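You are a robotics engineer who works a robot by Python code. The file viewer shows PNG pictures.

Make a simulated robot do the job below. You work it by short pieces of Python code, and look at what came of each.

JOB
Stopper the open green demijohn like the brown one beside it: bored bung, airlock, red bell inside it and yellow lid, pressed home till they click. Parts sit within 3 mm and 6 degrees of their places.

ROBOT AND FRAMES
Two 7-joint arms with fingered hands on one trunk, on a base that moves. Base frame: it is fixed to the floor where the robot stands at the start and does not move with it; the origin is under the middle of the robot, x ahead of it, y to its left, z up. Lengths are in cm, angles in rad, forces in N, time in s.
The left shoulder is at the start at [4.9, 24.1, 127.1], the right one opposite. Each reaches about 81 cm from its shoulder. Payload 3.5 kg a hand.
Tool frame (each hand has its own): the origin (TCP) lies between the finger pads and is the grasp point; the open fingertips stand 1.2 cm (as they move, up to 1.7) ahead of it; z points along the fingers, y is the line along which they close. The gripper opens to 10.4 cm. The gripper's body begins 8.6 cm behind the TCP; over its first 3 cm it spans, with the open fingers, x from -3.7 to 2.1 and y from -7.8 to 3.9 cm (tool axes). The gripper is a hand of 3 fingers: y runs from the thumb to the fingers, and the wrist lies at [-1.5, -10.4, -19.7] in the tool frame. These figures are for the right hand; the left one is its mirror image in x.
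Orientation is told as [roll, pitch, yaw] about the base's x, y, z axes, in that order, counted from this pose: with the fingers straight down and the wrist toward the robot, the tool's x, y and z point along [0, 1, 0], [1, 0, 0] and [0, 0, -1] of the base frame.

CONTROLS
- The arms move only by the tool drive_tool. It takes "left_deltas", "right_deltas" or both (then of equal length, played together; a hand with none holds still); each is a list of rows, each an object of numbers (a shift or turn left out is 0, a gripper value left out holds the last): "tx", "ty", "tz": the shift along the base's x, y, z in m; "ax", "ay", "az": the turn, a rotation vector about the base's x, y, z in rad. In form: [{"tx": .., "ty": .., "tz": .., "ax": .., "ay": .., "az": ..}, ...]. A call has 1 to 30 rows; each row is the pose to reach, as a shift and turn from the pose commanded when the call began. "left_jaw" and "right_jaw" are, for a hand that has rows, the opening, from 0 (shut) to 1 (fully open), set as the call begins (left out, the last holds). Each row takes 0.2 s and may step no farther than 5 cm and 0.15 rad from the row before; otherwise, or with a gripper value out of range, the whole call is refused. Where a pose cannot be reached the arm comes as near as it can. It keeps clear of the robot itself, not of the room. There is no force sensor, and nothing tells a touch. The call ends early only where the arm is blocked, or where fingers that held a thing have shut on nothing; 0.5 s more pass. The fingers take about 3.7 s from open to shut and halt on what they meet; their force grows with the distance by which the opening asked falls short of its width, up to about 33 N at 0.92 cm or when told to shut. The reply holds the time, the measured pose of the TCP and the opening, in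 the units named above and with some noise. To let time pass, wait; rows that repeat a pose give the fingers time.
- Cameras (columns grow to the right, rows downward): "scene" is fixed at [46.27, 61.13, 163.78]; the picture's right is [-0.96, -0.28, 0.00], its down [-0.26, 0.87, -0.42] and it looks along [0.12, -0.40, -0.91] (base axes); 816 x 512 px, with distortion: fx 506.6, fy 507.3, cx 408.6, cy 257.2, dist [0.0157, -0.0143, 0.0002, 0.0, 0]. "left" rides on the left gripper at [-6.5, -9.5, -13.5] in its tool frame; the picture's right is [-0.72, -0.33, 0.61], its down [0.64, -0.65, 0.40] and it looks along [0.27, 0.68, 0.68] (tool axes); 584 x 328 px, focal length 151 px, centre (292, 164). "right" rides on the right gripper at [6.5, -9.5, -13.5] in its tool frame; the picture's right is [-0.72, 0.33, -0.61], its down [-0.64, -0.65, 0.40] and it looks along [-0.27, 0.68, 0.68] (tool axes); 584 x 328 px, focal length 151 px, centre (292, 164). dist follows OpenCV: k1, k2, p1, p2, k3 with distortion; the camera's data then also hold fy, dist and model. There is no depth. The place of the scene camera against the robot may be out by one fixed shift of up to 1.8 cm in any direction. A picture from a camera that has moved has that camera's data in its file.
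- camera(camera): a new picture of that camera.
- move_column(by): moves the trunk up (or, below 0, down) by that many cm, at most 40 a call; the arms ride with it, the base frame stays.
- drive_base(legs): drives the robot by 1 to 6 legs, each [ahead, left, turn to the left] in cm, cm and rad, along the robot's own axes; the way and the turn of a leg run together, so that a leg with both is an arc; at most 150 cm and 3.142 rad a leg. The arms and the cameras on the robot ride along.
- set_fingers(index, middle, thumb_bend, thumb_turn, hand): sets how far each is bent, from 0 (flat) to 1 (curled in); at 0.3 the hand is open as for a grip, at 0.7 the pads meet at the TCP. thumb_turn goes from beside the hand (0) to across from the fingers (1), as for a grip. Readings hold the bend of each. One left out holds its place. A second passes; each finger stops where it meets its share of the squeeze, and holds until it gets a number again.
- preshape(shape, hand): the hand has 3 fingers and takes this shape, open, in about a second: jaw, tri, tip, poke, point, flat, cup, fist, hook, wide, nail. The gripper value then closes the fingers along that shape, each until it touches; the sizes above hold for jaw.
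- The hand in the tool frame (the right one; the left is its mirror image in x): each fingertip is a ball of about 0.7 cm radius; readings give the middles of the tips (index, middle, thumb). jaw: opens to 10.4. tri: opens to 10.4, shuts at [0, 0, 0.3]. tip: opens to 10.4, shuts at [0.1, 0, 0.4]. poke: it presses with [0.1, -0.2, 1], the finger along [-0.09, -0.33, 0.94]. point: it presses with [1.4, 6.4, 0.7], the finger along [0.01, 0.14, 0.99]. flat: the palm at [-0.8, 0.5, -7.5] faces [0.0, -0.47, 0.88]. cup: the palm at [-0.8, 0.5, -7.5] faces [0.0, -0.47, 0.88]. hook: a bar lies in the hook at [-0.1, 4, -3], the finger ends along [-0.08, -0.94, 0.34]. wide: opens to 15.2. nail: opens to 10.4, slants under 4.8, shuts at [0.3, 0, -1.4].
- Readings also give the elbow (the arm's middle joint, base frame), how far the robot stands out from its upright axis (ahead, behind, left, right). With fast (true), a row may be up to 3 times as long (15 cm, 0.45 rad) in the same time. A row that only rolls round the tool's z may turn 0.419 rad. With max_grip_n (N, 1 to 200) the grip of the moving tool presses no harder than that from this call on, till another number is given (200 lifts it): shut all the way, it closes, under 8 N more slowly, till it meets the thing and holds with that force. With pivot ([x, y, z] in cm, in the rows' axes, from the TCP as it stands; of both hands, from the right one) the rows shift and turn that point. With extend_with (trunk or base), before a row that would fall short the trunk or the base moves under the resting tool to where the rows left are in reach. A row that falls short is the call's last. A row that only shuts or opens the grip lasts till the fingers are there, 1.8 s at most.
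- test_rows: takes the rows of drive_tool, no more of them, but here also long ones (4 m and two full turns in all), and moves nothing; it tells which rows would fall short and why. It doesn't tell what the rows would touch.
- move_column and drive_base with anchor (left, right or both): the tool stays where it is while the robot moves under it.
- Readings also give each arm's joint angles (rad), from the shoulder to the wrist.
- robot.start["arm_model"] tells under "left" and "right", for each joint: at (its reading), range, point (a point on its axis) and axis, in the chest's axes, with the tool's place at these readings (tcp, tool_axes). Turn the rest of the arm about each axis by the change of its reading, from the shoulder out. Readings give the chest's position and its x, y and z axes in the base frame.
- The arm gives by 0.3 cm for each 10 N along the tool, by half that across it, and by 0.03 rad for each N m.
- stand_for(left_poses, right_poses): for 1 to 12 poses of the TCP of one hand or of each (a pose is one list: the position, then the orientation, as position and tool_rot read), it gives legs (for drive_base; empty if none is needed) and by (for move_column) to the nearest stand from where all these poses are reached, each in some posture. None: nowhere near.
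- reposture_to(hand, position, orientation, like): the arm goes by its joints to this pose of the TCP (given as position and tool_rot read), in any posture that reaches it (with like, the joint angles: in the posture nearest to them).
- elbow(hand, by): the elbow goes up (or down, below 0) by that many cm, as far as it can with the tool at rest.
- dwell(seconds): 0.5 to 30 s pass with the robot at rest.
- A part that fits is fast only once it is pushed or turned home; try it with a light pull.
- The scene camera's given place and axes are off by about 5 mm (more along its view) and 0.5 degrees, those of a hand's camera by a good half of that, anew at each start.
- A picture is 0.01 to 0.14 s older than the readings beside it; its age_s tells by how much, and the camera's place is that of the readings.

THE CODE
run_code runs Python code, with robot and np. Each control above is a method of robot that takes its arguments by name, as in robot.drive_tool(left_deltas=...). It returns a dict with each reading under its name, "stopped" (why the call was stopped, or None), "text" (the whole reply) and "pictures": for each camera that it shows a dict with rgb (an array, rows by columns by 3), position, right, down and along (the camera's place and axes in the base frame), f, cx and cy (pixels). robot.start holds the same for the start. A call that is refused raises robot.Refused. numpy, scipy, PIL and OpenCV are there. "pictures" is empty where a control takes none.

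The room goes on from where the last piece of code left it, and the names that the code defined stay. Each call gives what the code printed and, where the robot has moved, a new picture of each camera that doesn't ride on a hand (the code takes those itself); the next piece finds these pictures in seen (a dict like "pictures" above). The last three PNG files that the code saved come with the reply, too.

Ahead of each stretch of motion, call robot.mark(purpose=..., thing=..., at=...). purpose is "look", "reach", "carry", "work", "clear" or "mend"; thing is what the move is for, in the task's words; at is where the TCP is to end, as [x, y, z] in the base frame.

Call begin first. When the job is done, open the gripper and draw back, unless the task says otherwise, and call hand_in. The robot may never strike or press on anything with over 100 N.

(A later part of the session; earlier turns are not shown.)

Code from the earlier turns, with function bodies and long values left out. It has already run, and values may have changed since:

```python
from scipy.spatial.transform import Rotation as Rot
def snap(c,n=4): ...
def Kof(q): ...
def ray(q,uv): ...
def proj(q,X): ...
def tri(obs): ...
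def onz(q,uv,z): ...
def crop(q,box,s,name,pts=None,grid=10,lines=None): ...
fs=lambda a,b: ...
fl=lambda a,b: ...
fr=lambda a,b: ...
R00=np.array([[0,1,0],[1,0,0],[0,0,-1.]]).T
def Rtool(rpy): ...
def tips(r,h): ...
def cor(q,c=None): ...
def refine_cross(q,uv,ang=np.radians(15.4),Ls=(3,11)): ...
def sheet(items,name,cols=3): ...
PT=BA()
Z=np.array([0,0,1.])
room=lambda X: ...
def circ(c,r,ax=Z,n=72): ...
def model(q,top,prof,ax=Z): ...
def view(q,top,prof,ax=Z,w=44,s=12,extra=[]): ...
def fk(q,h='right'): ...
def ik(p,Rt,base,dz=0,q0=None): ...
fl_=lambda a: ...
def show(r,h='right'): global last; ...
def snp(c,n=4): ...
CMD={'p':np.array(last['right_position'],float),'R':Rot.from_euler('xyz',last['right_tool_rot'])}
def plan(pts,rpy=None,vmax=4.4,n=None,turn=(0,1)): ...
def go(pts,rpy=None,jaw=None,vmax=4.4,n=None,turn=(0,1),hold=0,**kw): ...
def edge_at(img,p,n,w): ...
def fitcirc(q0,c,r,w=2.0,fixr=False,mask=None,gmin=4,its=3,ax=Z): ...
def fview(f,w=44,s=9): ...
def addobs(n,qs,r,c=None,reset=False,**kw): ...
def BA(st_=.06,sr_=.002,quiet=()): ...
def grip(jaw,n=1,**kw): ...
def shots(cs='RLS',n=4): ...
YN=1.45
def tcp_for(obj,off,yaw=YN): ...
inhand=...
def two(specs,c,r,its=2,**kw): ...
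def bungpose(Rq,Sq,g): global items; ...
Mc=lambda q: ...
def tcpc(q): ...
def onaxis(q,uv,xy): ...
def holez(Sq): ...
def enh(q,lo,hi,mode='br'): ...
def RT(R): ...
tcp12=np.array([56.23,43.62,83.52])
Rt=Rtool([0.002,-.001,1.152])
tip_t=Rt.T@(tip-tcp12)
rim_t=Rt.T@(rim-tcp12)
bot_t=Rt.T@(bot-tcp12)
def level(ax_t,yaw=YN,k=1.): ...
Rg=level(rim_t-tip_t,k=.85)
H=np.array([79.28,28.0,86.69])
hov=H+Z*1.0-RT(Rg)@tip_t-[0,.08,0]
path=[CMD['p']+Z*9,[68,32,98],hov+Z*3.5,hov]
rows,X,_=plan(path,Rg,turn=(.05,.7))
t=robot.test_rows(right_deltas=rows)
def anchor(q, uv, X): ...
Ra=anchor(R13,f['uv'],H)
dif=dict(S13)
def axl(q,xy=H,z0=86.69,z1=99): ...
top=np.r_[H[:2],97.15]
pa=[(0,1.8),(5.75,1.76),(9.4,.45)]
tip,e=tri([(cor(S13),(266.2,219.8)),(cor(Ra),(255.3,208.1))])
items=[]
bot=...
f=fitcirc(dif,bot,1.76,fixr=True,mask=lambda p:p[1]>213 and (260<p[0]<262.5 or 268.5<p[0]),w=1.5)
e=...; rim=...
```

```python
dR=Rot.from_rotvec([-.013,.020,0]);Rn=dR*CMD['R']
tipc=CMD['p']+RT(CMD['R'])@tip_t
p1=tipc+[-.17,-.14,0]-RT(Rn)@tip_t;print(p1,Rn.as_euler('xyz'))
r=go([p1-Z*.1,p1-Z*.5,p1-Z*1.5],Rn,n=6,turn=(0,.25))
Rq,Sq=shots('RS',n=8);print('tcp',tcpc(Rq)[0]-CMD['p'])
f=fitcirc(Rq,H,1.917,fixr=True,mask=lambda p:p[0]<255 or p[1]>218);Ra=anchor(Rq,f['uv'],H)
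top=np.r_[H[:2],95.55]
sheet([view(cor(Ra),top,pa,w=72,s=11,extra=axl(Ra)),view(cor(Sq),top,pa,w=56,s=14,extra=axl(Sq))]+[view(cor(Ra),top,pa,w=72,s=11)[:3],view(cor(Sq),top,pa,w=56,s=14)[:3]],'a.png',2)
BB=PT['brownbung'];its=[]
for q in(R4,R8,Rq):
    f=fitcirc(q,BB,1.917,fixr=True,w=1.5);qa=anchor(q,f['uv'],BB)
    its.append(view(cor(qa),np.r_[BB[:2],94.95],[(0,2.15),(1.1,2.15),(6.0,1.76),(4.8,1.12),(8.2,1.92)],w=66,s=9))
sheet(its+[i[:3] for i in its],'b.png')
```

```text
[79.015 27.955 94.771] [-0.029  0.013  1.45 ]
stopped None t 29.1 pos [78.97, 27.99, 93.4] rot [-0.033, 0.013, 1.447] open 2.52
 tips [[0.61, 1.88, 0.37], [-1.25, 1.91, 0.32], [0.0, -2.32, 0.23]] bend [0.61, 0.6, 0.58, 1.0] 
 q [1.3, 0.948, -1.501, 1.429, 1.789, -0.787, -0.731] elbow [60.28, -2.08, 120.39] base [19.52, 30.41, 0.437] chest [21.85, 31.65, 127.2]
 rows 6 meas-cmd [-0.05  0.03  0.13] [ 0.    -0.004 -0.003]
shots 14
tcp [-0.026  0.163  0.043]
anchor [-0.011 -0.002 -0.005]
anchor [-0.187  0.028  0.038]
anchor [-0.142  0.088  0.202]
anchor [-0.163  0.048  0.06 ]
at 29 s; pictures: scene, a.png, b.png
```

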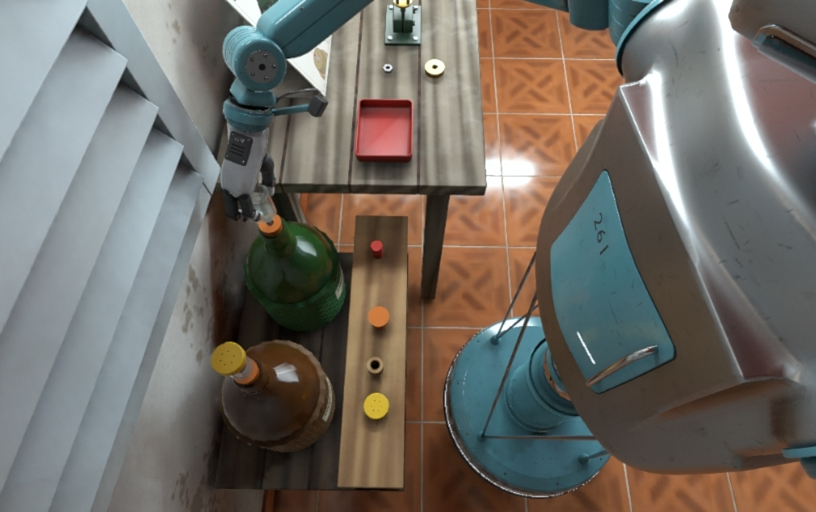

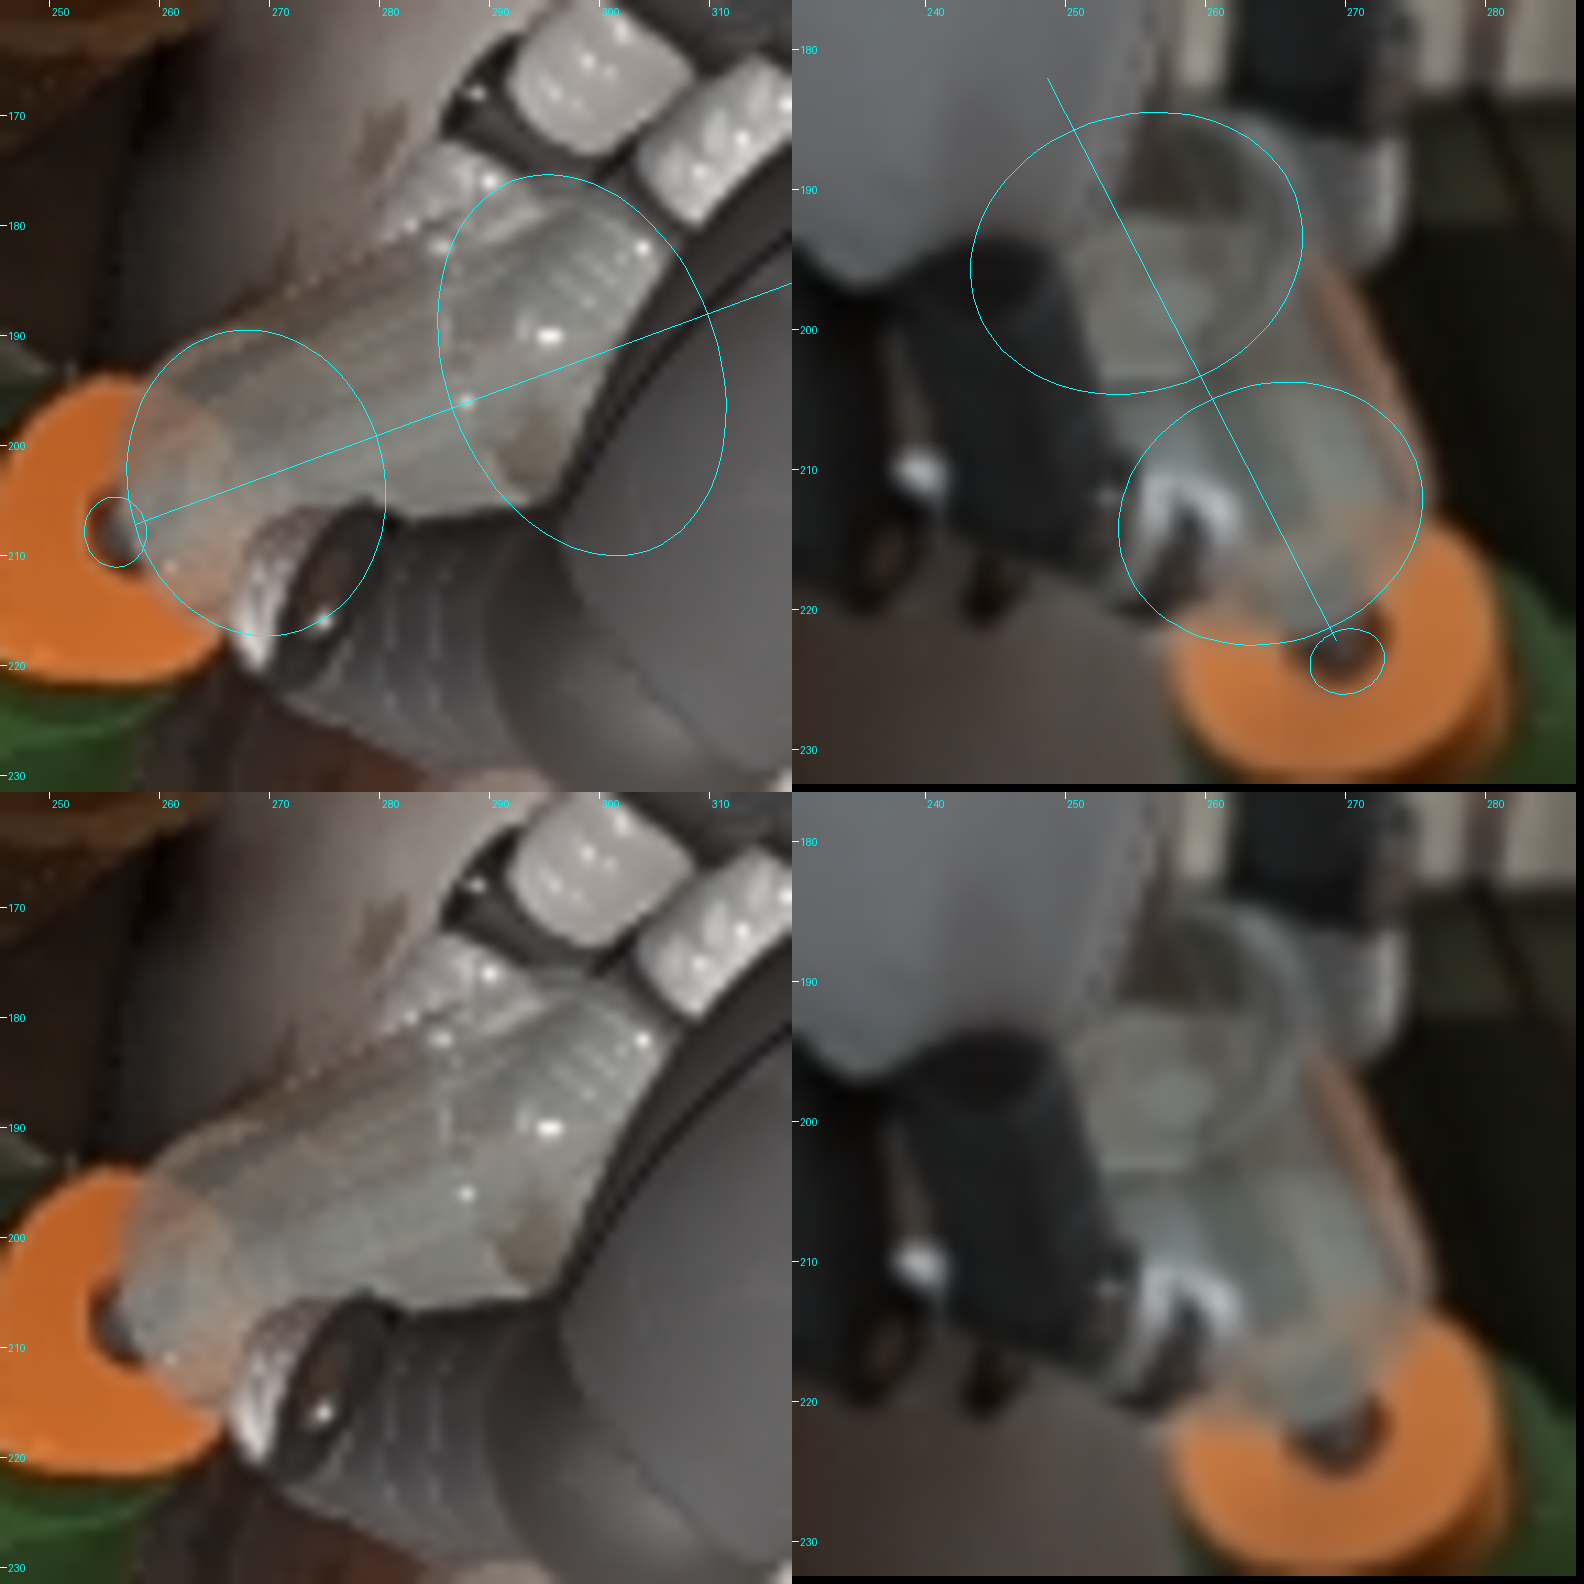

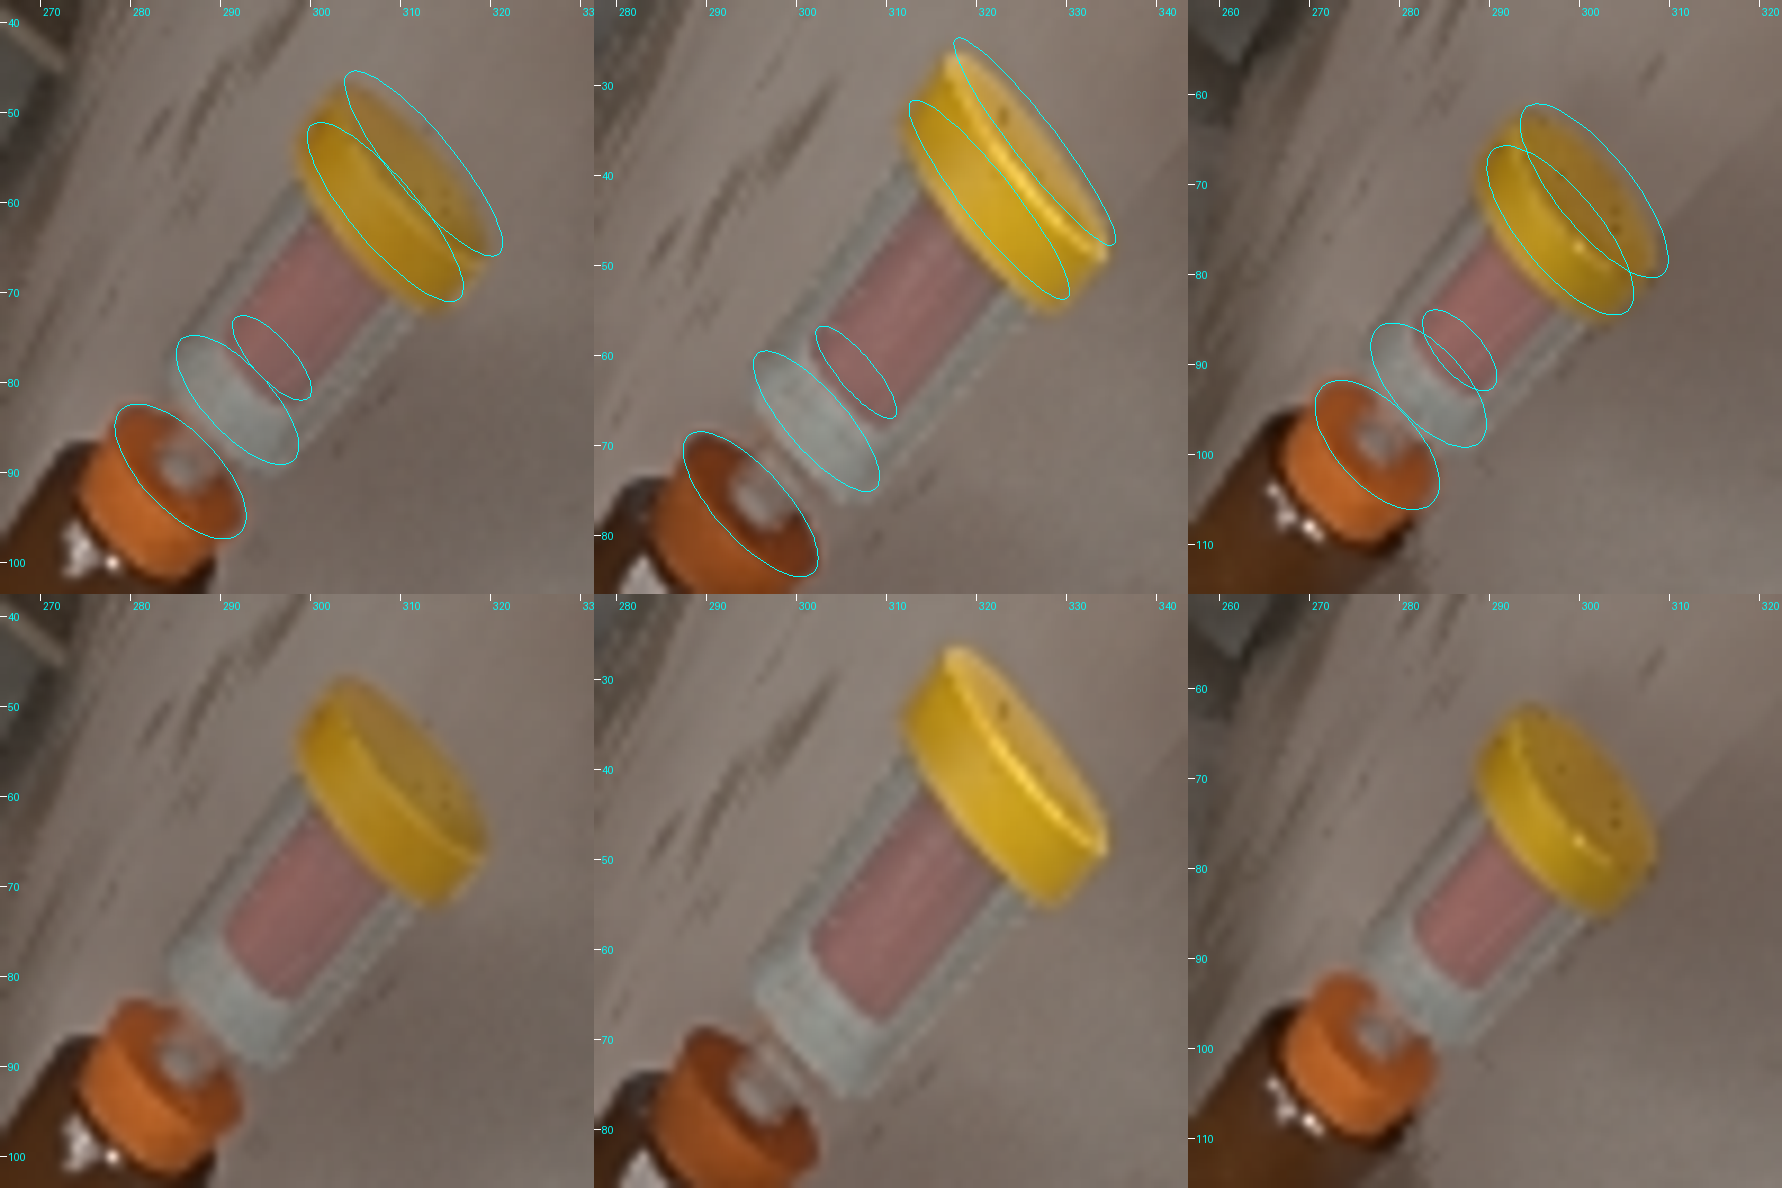

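```python
robot.mark(purpose='work',thing='airlock',at=fl_(CMD['p']-Z*1.2))
r=go([CMD['p']+[.02,.02,-1.9]],n=6)
def aircheck(z):
    global Rq,Sq,Ra
    Rq,Sq=shots('RS',n=8);print('tcp',tcpc(Rq)[0],tcpc(Rq)[0]-CMD['p'])
    f=fitcirc(Rq,H,1.917,fixr=True,mask=lambda p:p[0]<256 or (p[1]>217 and p[0]<264));Ra=anchor(Rq,f['uv'],H);print('bung uv',f['uv'])
    top=np.r_[H[:2],z]
    v=[view(cor(Ra),top,pa,w=72,s=11,extra=axl(Ra)),view(cor(Sq),top,pa,w=56,s=14,extra=axl(Sq))]
    sheet(v+[i[:3] for i in v],'a.png',2)
aircheck(94.35)
```

```text
stopped None t 30.6 pos [79.15, 28.05, 91.85] rot [-0.038, 0.008, 1.448] open 2.65
 tips [[0.46, 1.79, 0.4], [-1.09, 1.88, 0.42], [0.0, -2.32, 0.23]] bend [0.61, 0.61, 0.58, 1.0] 
 q [1.267, 0.927, -1.494, 1.396, 1.791, -0.764, -0.761] elbow [60.18, -1.82, 119.57] base [19.52, 30.41, 0.437] chest [21.67, 31.65, 127.26]
 rows 6 meas-cmd [0.11 0.07 0.48] [ 0.004 -0.009 -0.002]
shots 15
tcp [79.102 28.263 92.035] [0.066 0.288 0.664]
anchor [-0.035 -0.054 -0.038]
bung uv [261.541 205.831]
at 31 s; pictures: scene, a.png
```

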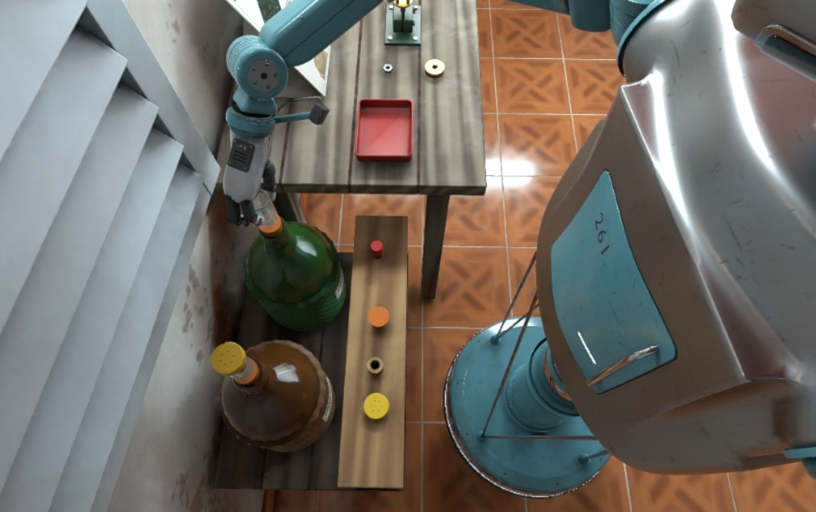

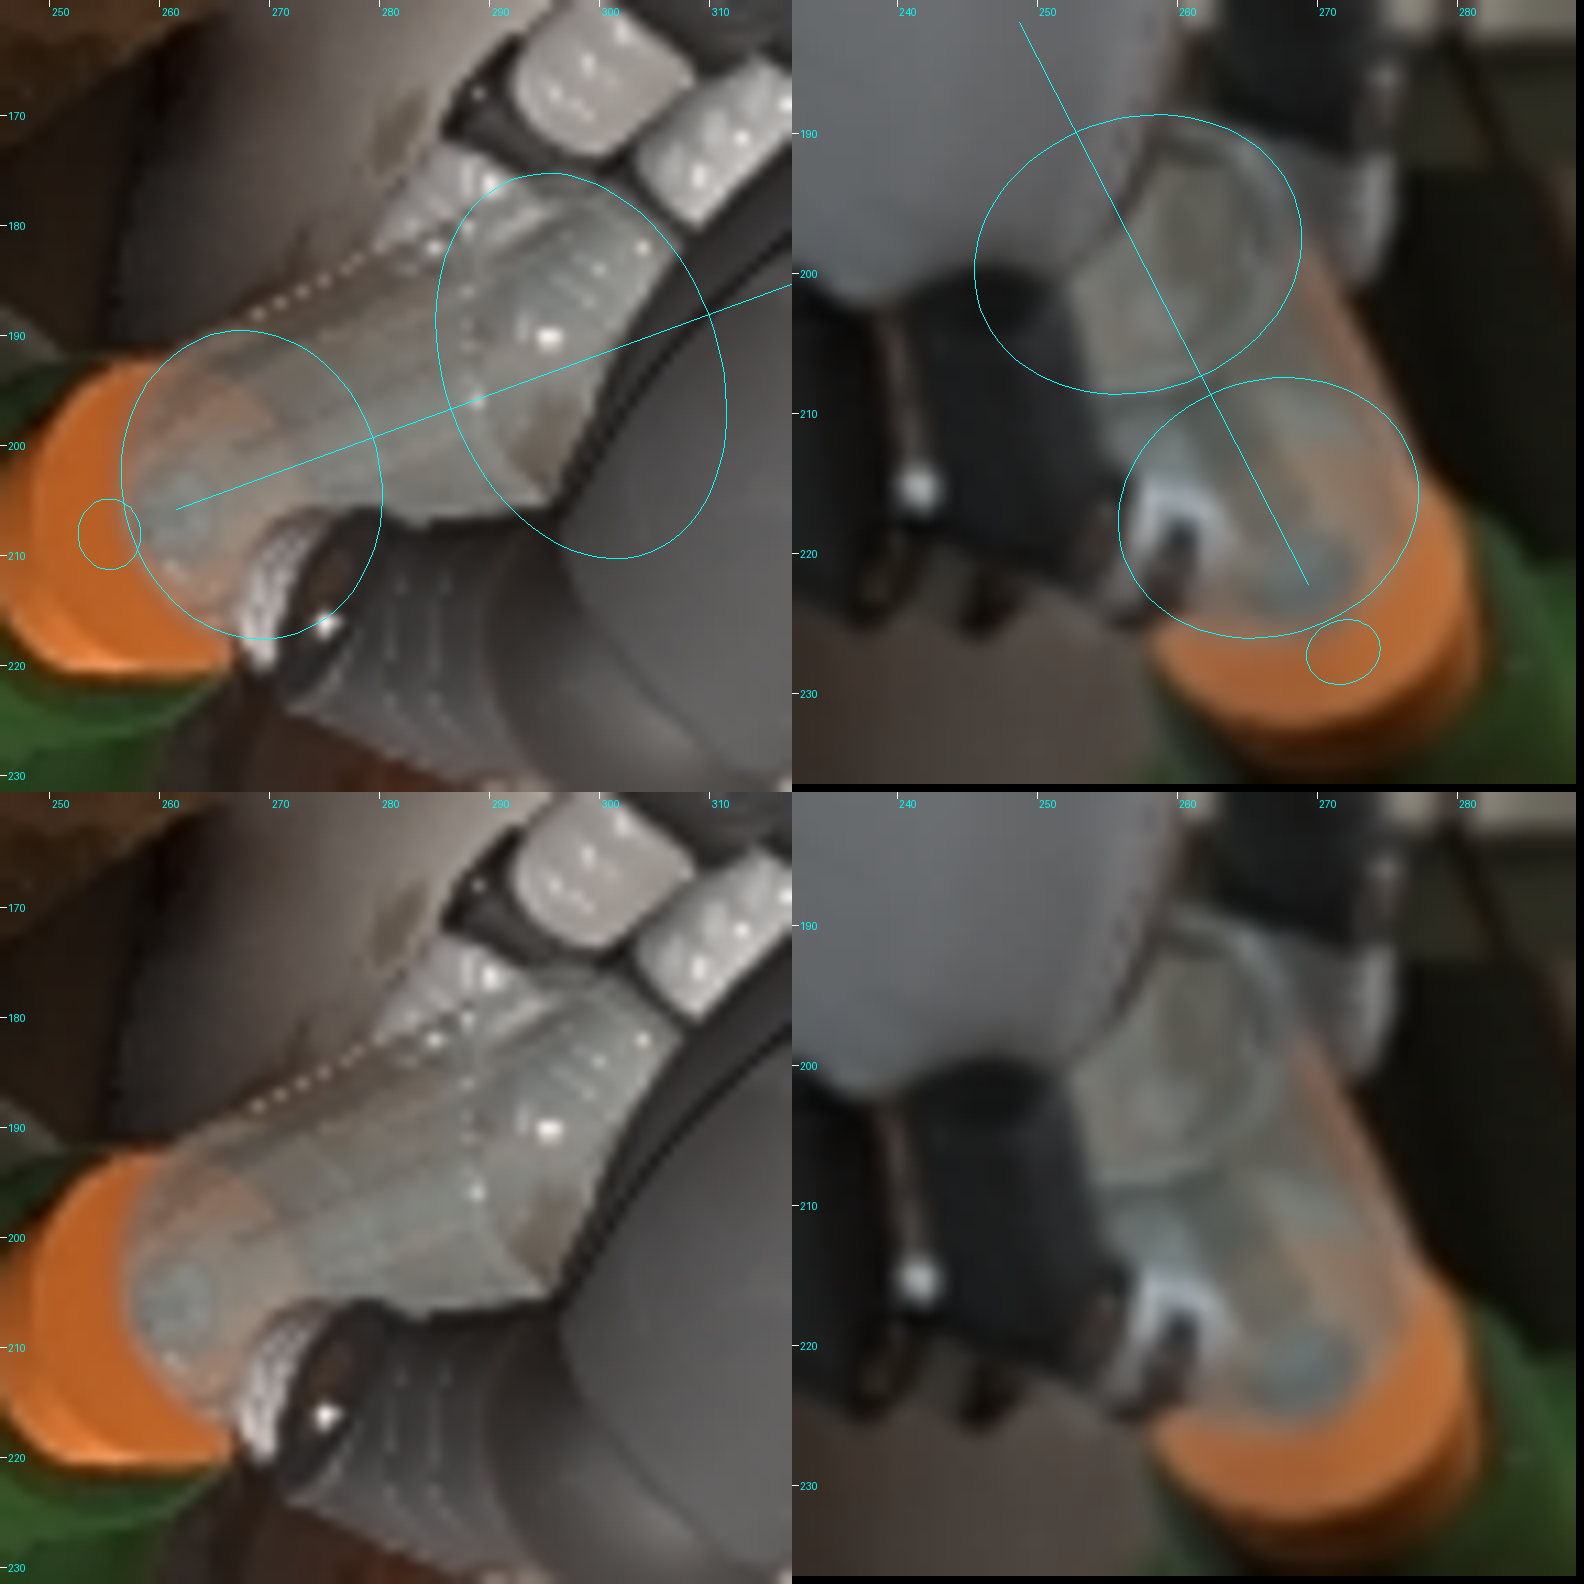

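```python
r=go([np.r_[CMD['p'][:2],92.25]],n=4)
aircheck(94.35)
def floor_edge(Sq):
    f=fitcirc(Sq,np.r_[H[:2],88.6],1.76,fixr=True,mask=lambda p:p[1]>218.5 and p[0]>261,w=1.5);return onaxis(f['q'],f['uv'],H),f['uv']
print(floor_edge(S15),floor_edge(Sq))
```

```text
stopped None t 31.9 pos [79.1, 28.0, 92.4] rot [-0.031, 0.013, 1.447] open 2.43
 tips [[0.72, 1.85, 0.43], [-1.17, 2.05, 0.37], [0.02, -2.37, 0.34]] bend [0.61, 0.6, 0.58, 1.0] 
 q [1.274, 0.935, -1.494, 1.414, 1.784, -0.775, -0.745] elbow [60.25, -2.23, 119.69] base [19.51, 30.41, 0.437] chest [21.66, 31.75, 127.16]
 rows 4 meas-cmd [0.06 0.02 0.15] [ 0.    -0.002 -0.003]
shots 16
tcp [78.984 28.071 92.332] [-0.051  0.095  0.082]
anchor [-0.035  0.009 -0.011]
bung uv [261.537 205.795]
(array([79.296, 28.017, 88.582]), array([266.442, 216.815])) (array([79.236, 27.955, 88.656]), array([266.813, 216.374]))
at 32 s; pictures: scene, a.png
```

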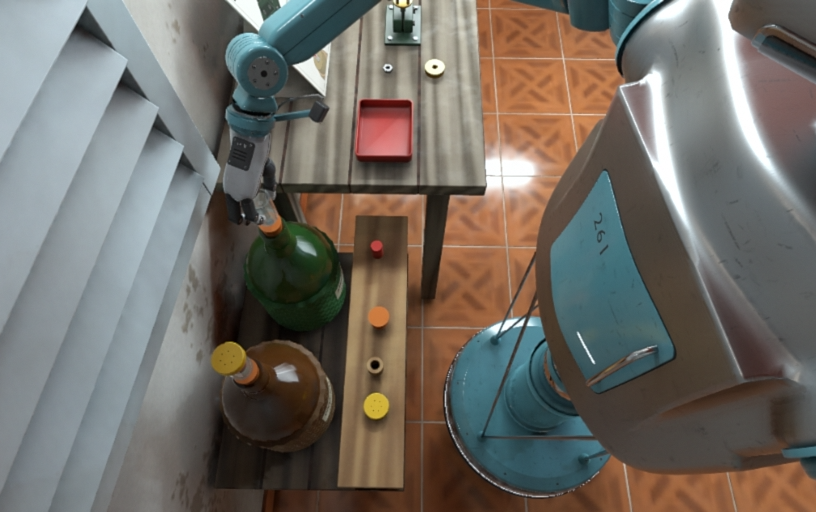

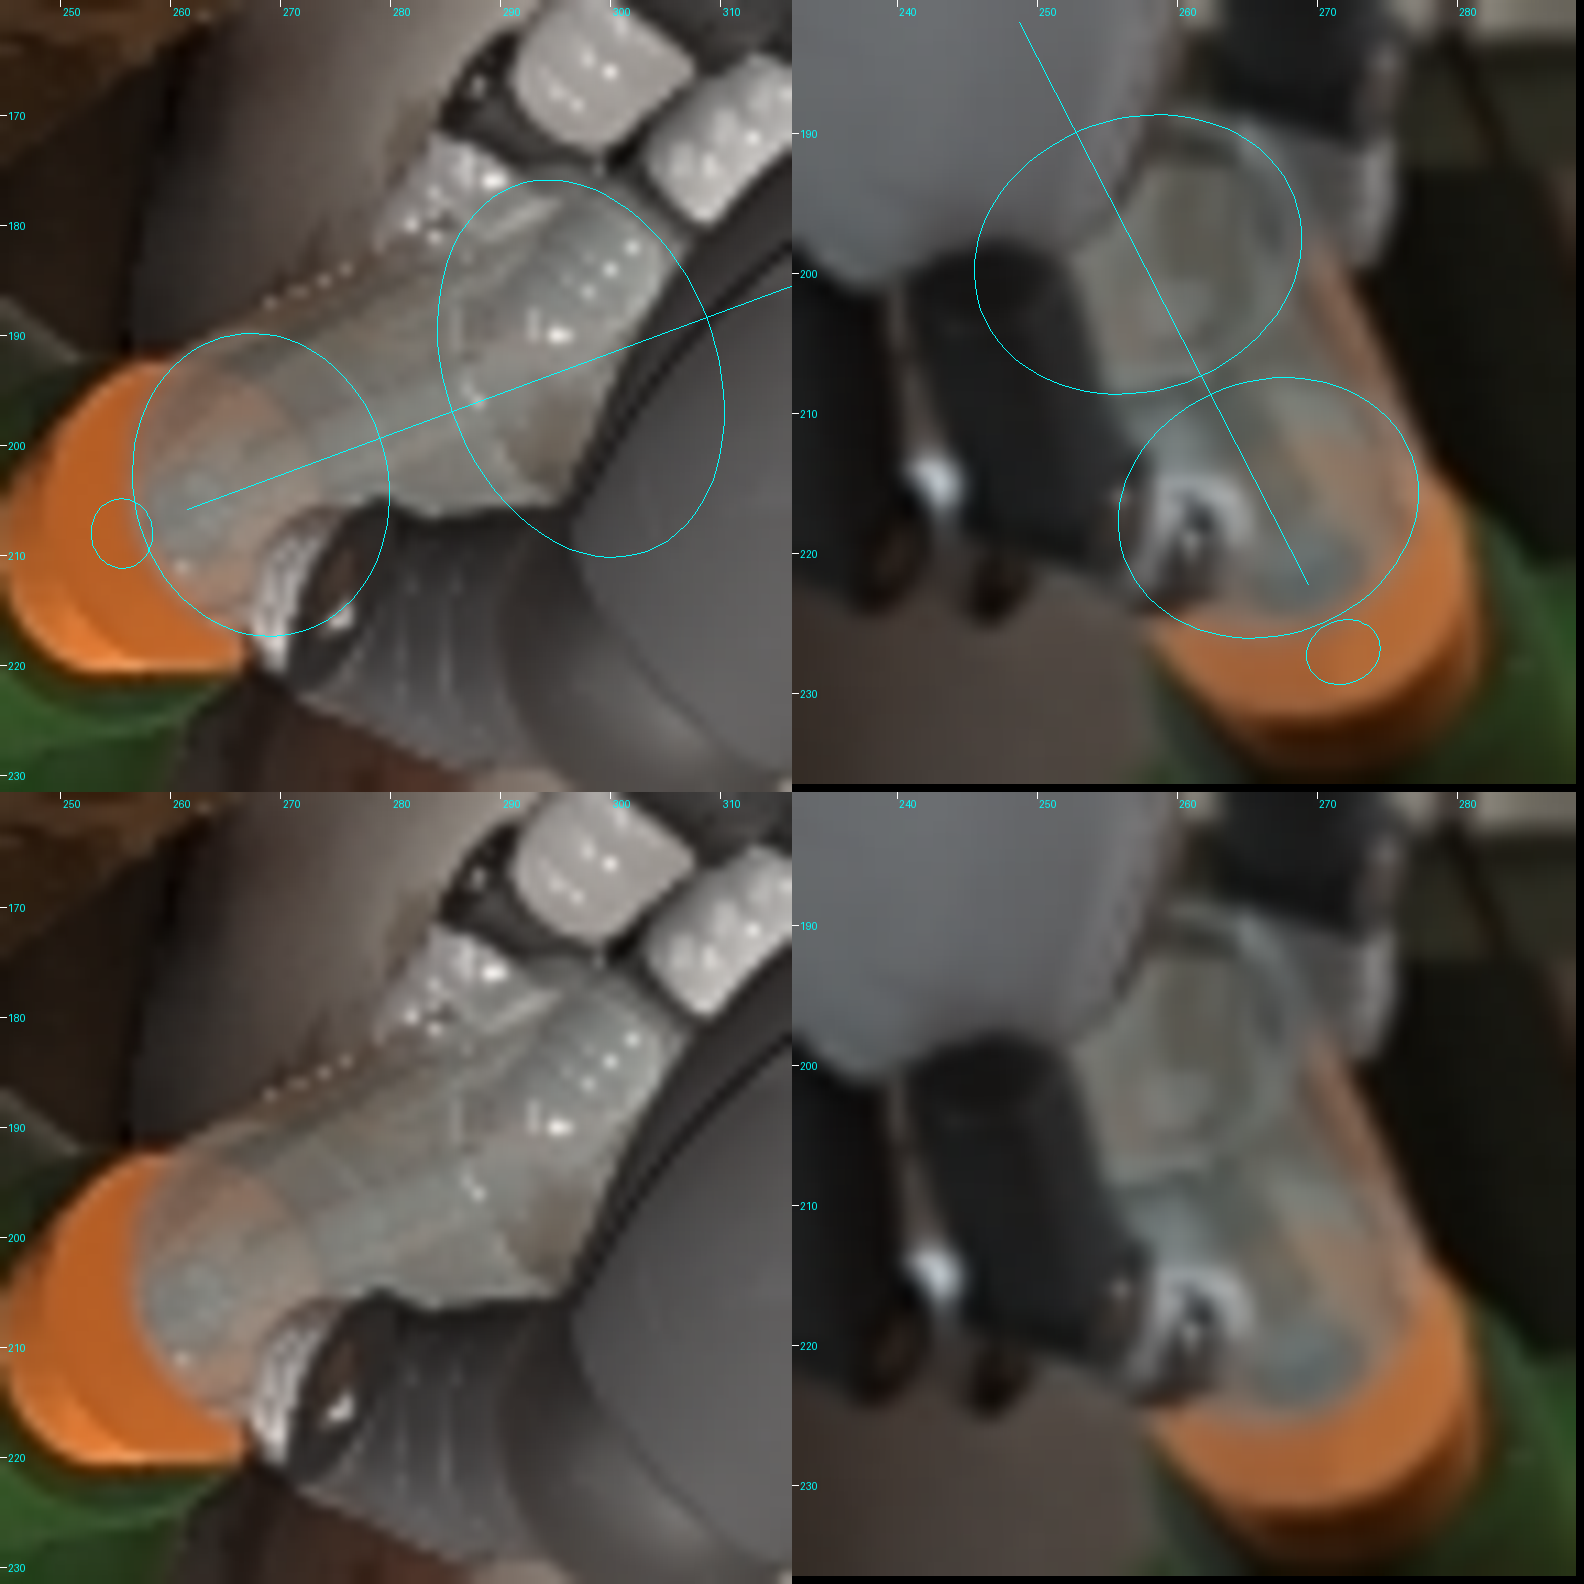

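```python
def bungz(Sq):
    f=fitcirc(Sq,H,1.917,fixr=True,mask=lambda p:(p[1]>226) or (p[0]>278 and p[1]>217),w=1.5);return onaxis(f['q'],f['uv'],H),f['uv']
for k in(9,10,12,13,14,15,16): print(k,*bungz(globals()['S%d'%k]))
def diff(a,b,k=2.5):
    d=dict(a);d['rgb']=np.clip(128+k*(a['rgb'].astype(float)-b['rgb']),0,255).astype(np.uint8);return d
sheet([(S15,(235,180,305,250),8),(S16,(235,180,305,250),8),(diff(S16,S15),(235,180,305,250),8),(R15,(235,165,305,235),8),(R16,(235,165,305,235),8),(diff(R16,R15),(235,165,305,235),8)],'a.png')
crop(diff(S16,S15),(190,100,410,350),4,'b.png')
```

```text
9 [79.288 28.008 86.694] [269.319 222.247]
10 [79.29  28.01  86.672] [269.332 222.316]
12 [79.291 28.011 86.673] [269.326 222.315]
13 [79.291 28.011 86.678] [269.319 222.303]
14 [79.29  28.01  86.679] [269.326 222.293]
15 [79.292 28.012 86.682] [269.304 222.295]
16 [79.246 27.965 86.809] [269.48  221.767]
at 32 s; pictures: a.png, b.png
```

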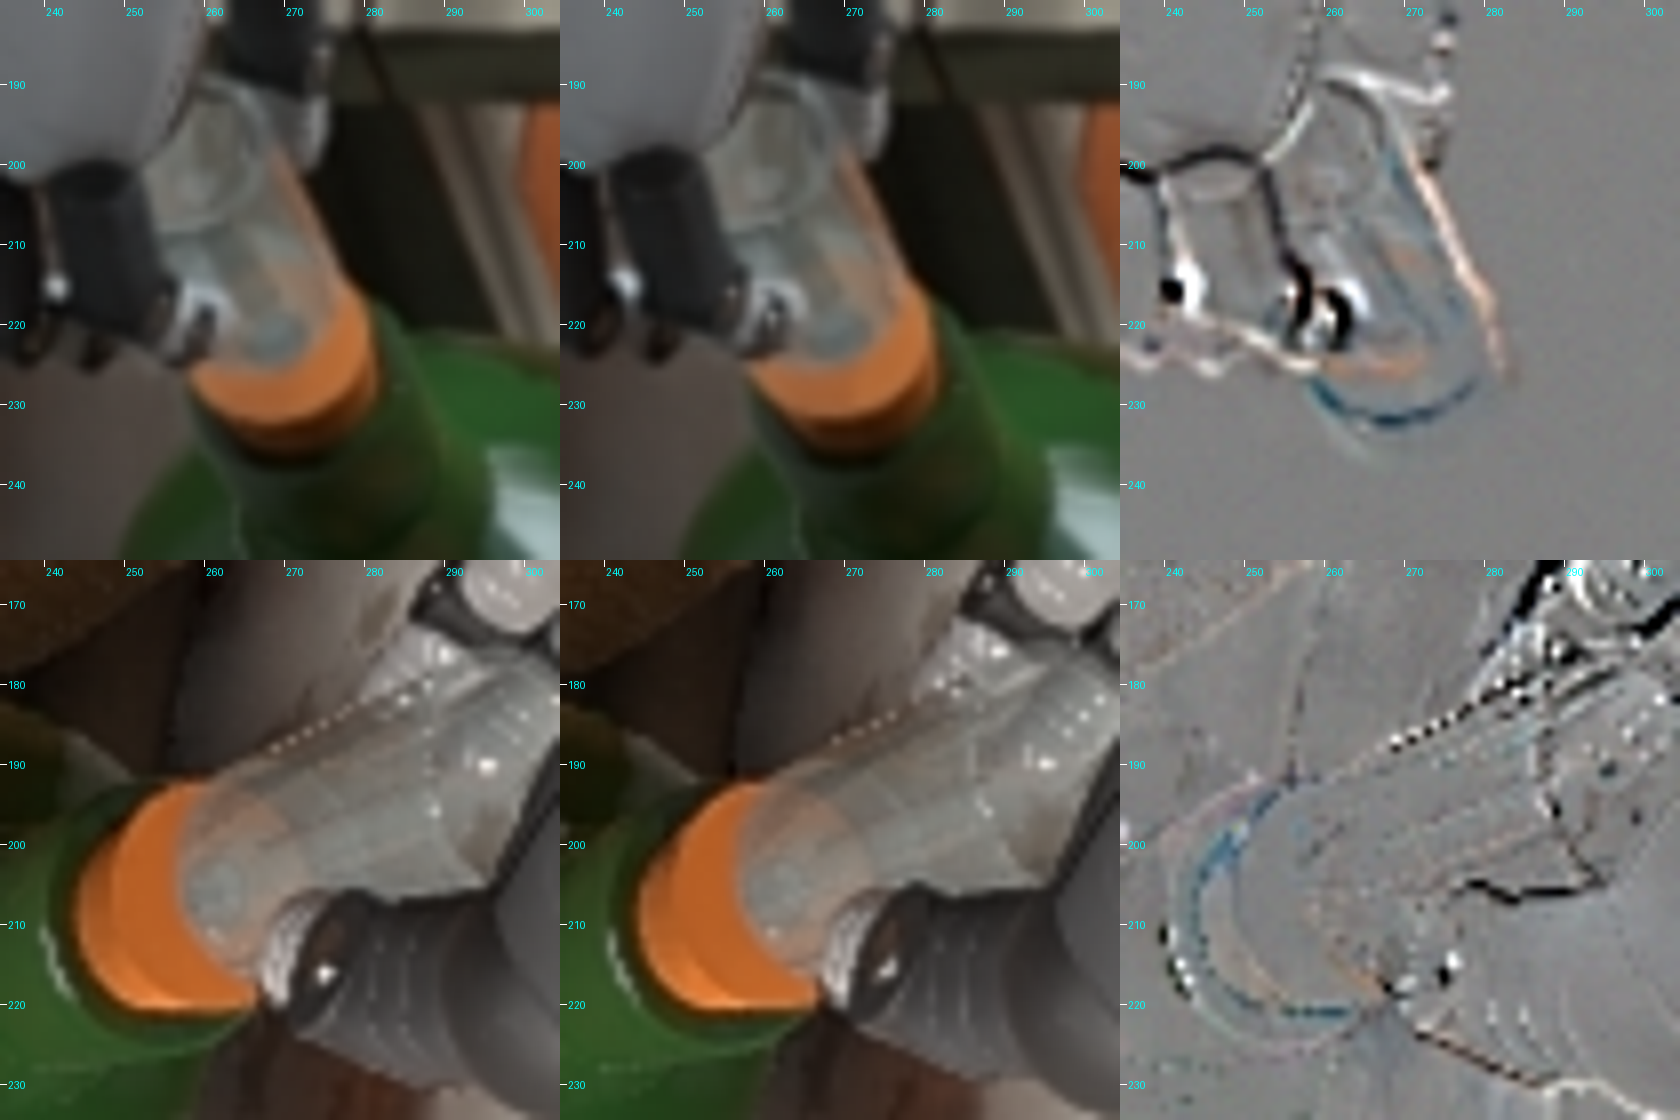

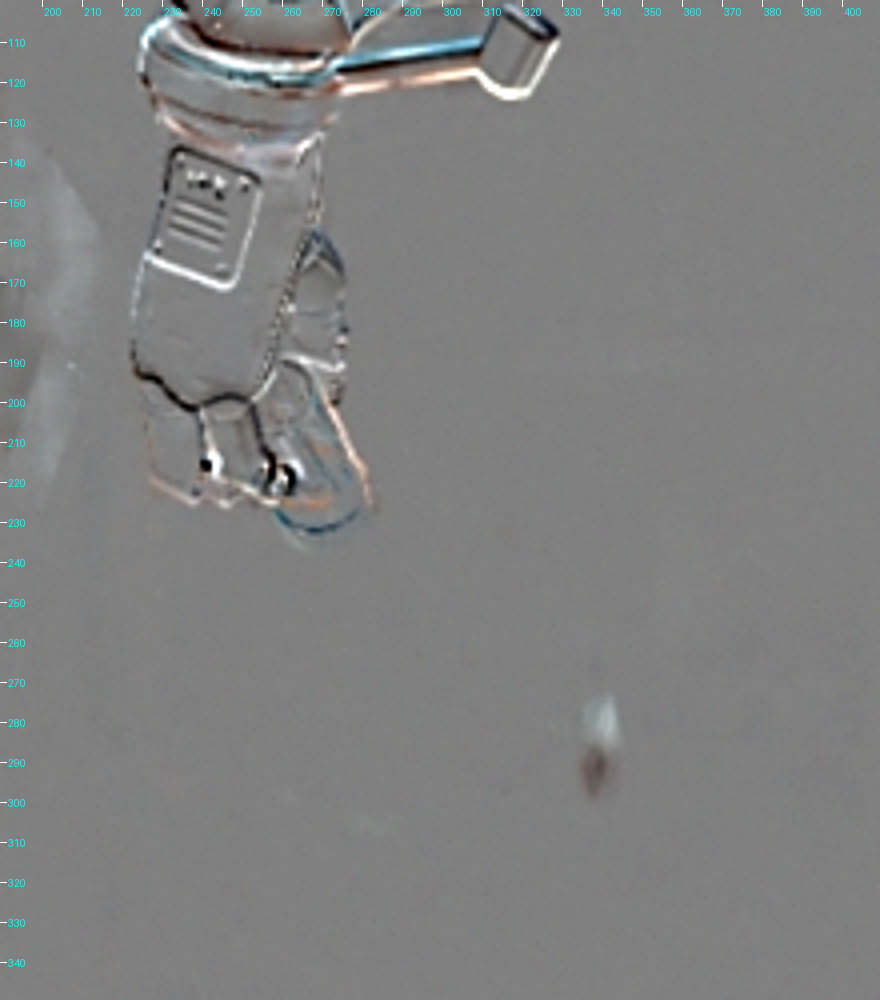

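```python
robot.mark(purpose='mend',thing='bored bung with airlock',at=fl_(CMD['p']-Z*.2))
r=go([CMD['p']+[.03,.03,2.2]],n=4)
Rq,Sq=shots('RS',n=8);print('tcp',tcpc(Rq)[0],tcpc(Rq)[0]-CMD['p'])
N=np.r_[H[:2],85.04]
B=H+Z*2.4
v=[view(cor(q),B,[(0,1.917),(3.45,1.5),(-1.9,1.76),(-7.65,1.8)],w=w,s=800/w,extra=model(cor(q),N,[(0,1.7),(0,2.35)])+axl(q,z0=85.04)) for q,w in((Rq,90),(Sq,70))]
sheet(v+[i[:3] for i in v],'a.png',2)
```

```text
stopped None t 33.0 pos [79.19, 28.01, 94.48] rot [-0.031, 0.013, 1.447] open 2.5
 tips [[0.66, 1.79, 0.42], [-1.08, 1.89, 0.5], [0.02, -2.37, 0.34]] bend [0.61, 0.6, 0.58, 1.0] 
 q [1.311, 0.951, -1.478, 1.442, 1.777, -0.819, -0.712] elbow [60.07, -2.48, 120.77] base [19.52, 30.41, 0.437] chest [21.64, 31.75, 127.17]
 rows 4 meas-cmd [0.12 0.   0.03] [ 0.    -0.002 -0.003]
shots 17
tcp [79.223 28.292 94.573] [0.158 0.287 0.123]
at 33 s; pictures: scene, a.png
```

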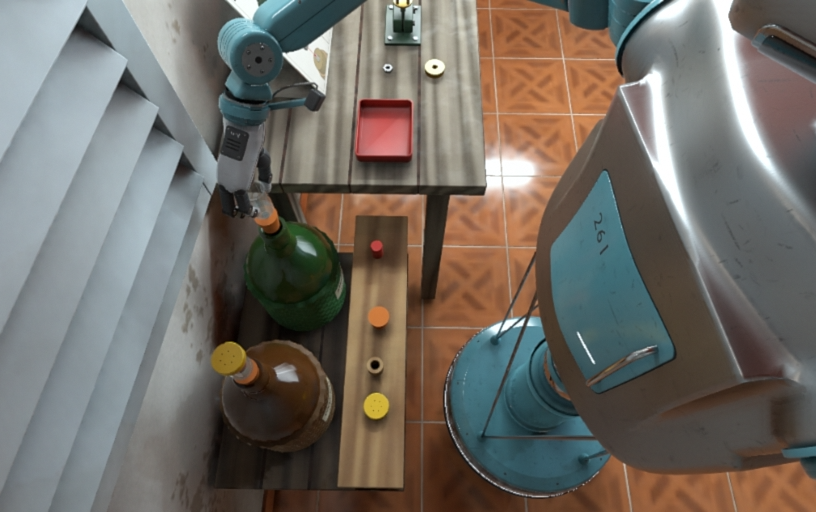

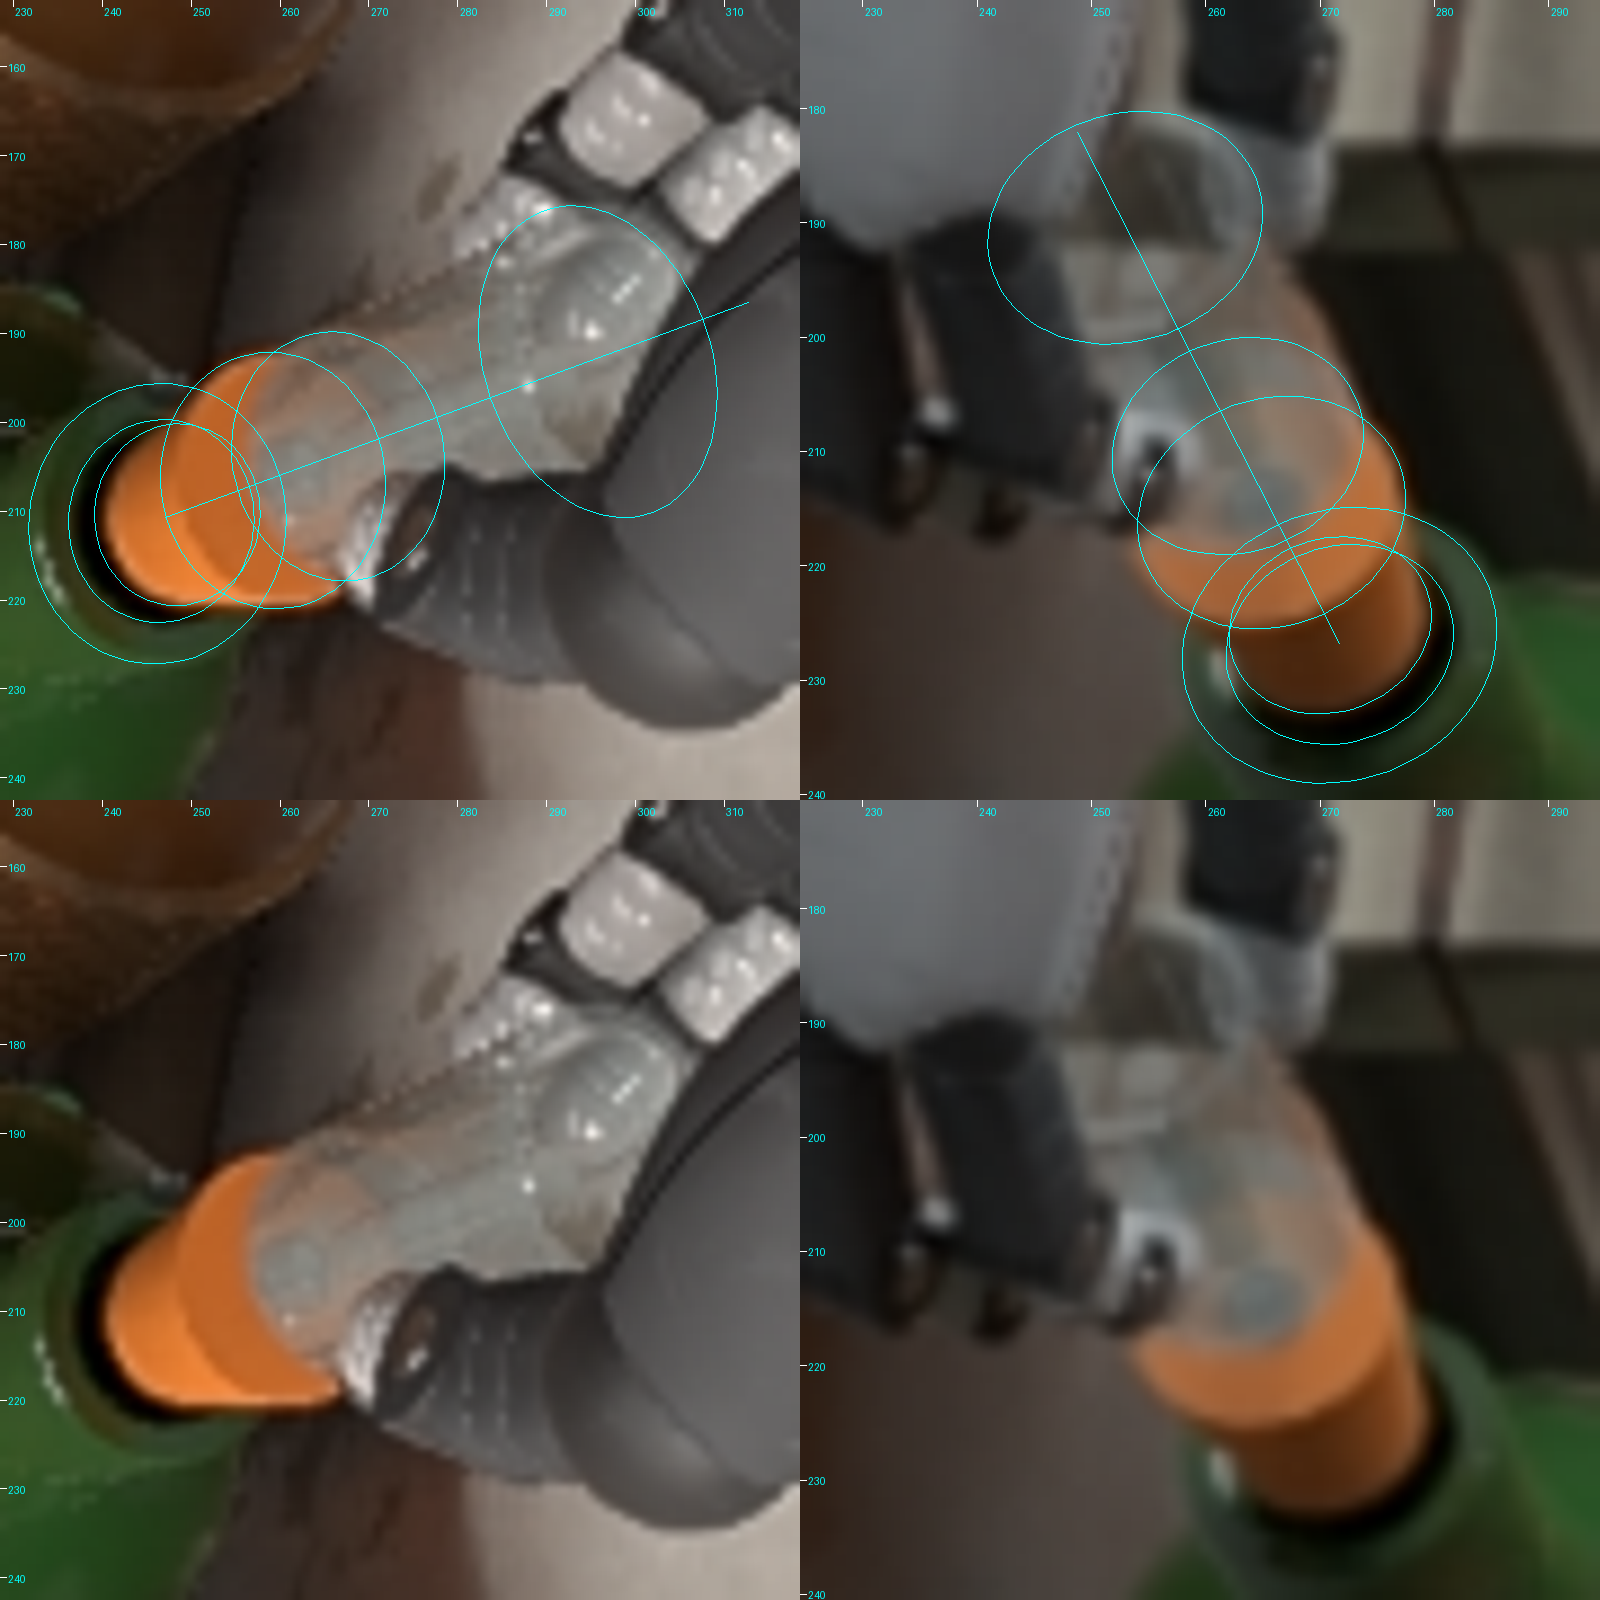

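```python
f=fitcirc(R17,N,1.71,fixr=True,mask=lambda p:p[0]<243 or (p[1]>221.5 and p[0]<249),w=1.5);Ra=anchor(R17,f['uv'],N)
items=[fview(f)]
top,e=two([(Ra,lambda p:p[0]<257 or (p[1]>218 and p[0]<264)),(S17,lambda p:p[1]>219 or (p[0]>275 and p[1]>209))],B,1.917);print('top',top-H,e)
bot,e=two([(Ra,lambda p:p[0]<246),(S17,lambda p:p[0]>264 and p[1]>224)],B-Z*3.45,1.5,w=1.5);print('bot',bot-H,e)
print(CMD['p'])
sheet(items,'a.png')
```

```text
anchor [-0.083 -0.036 -0.041]
top [0.04  0.046 2.569] [array([0., 0.]), array([0., 0.])]
bot [ 0.065  0.018 -1.007] [array([-0.1, -0. ]), array([-0.1, -0. ])]
[79.065 28.005 94.45 ]
at 33 s; pictures: a.png
```

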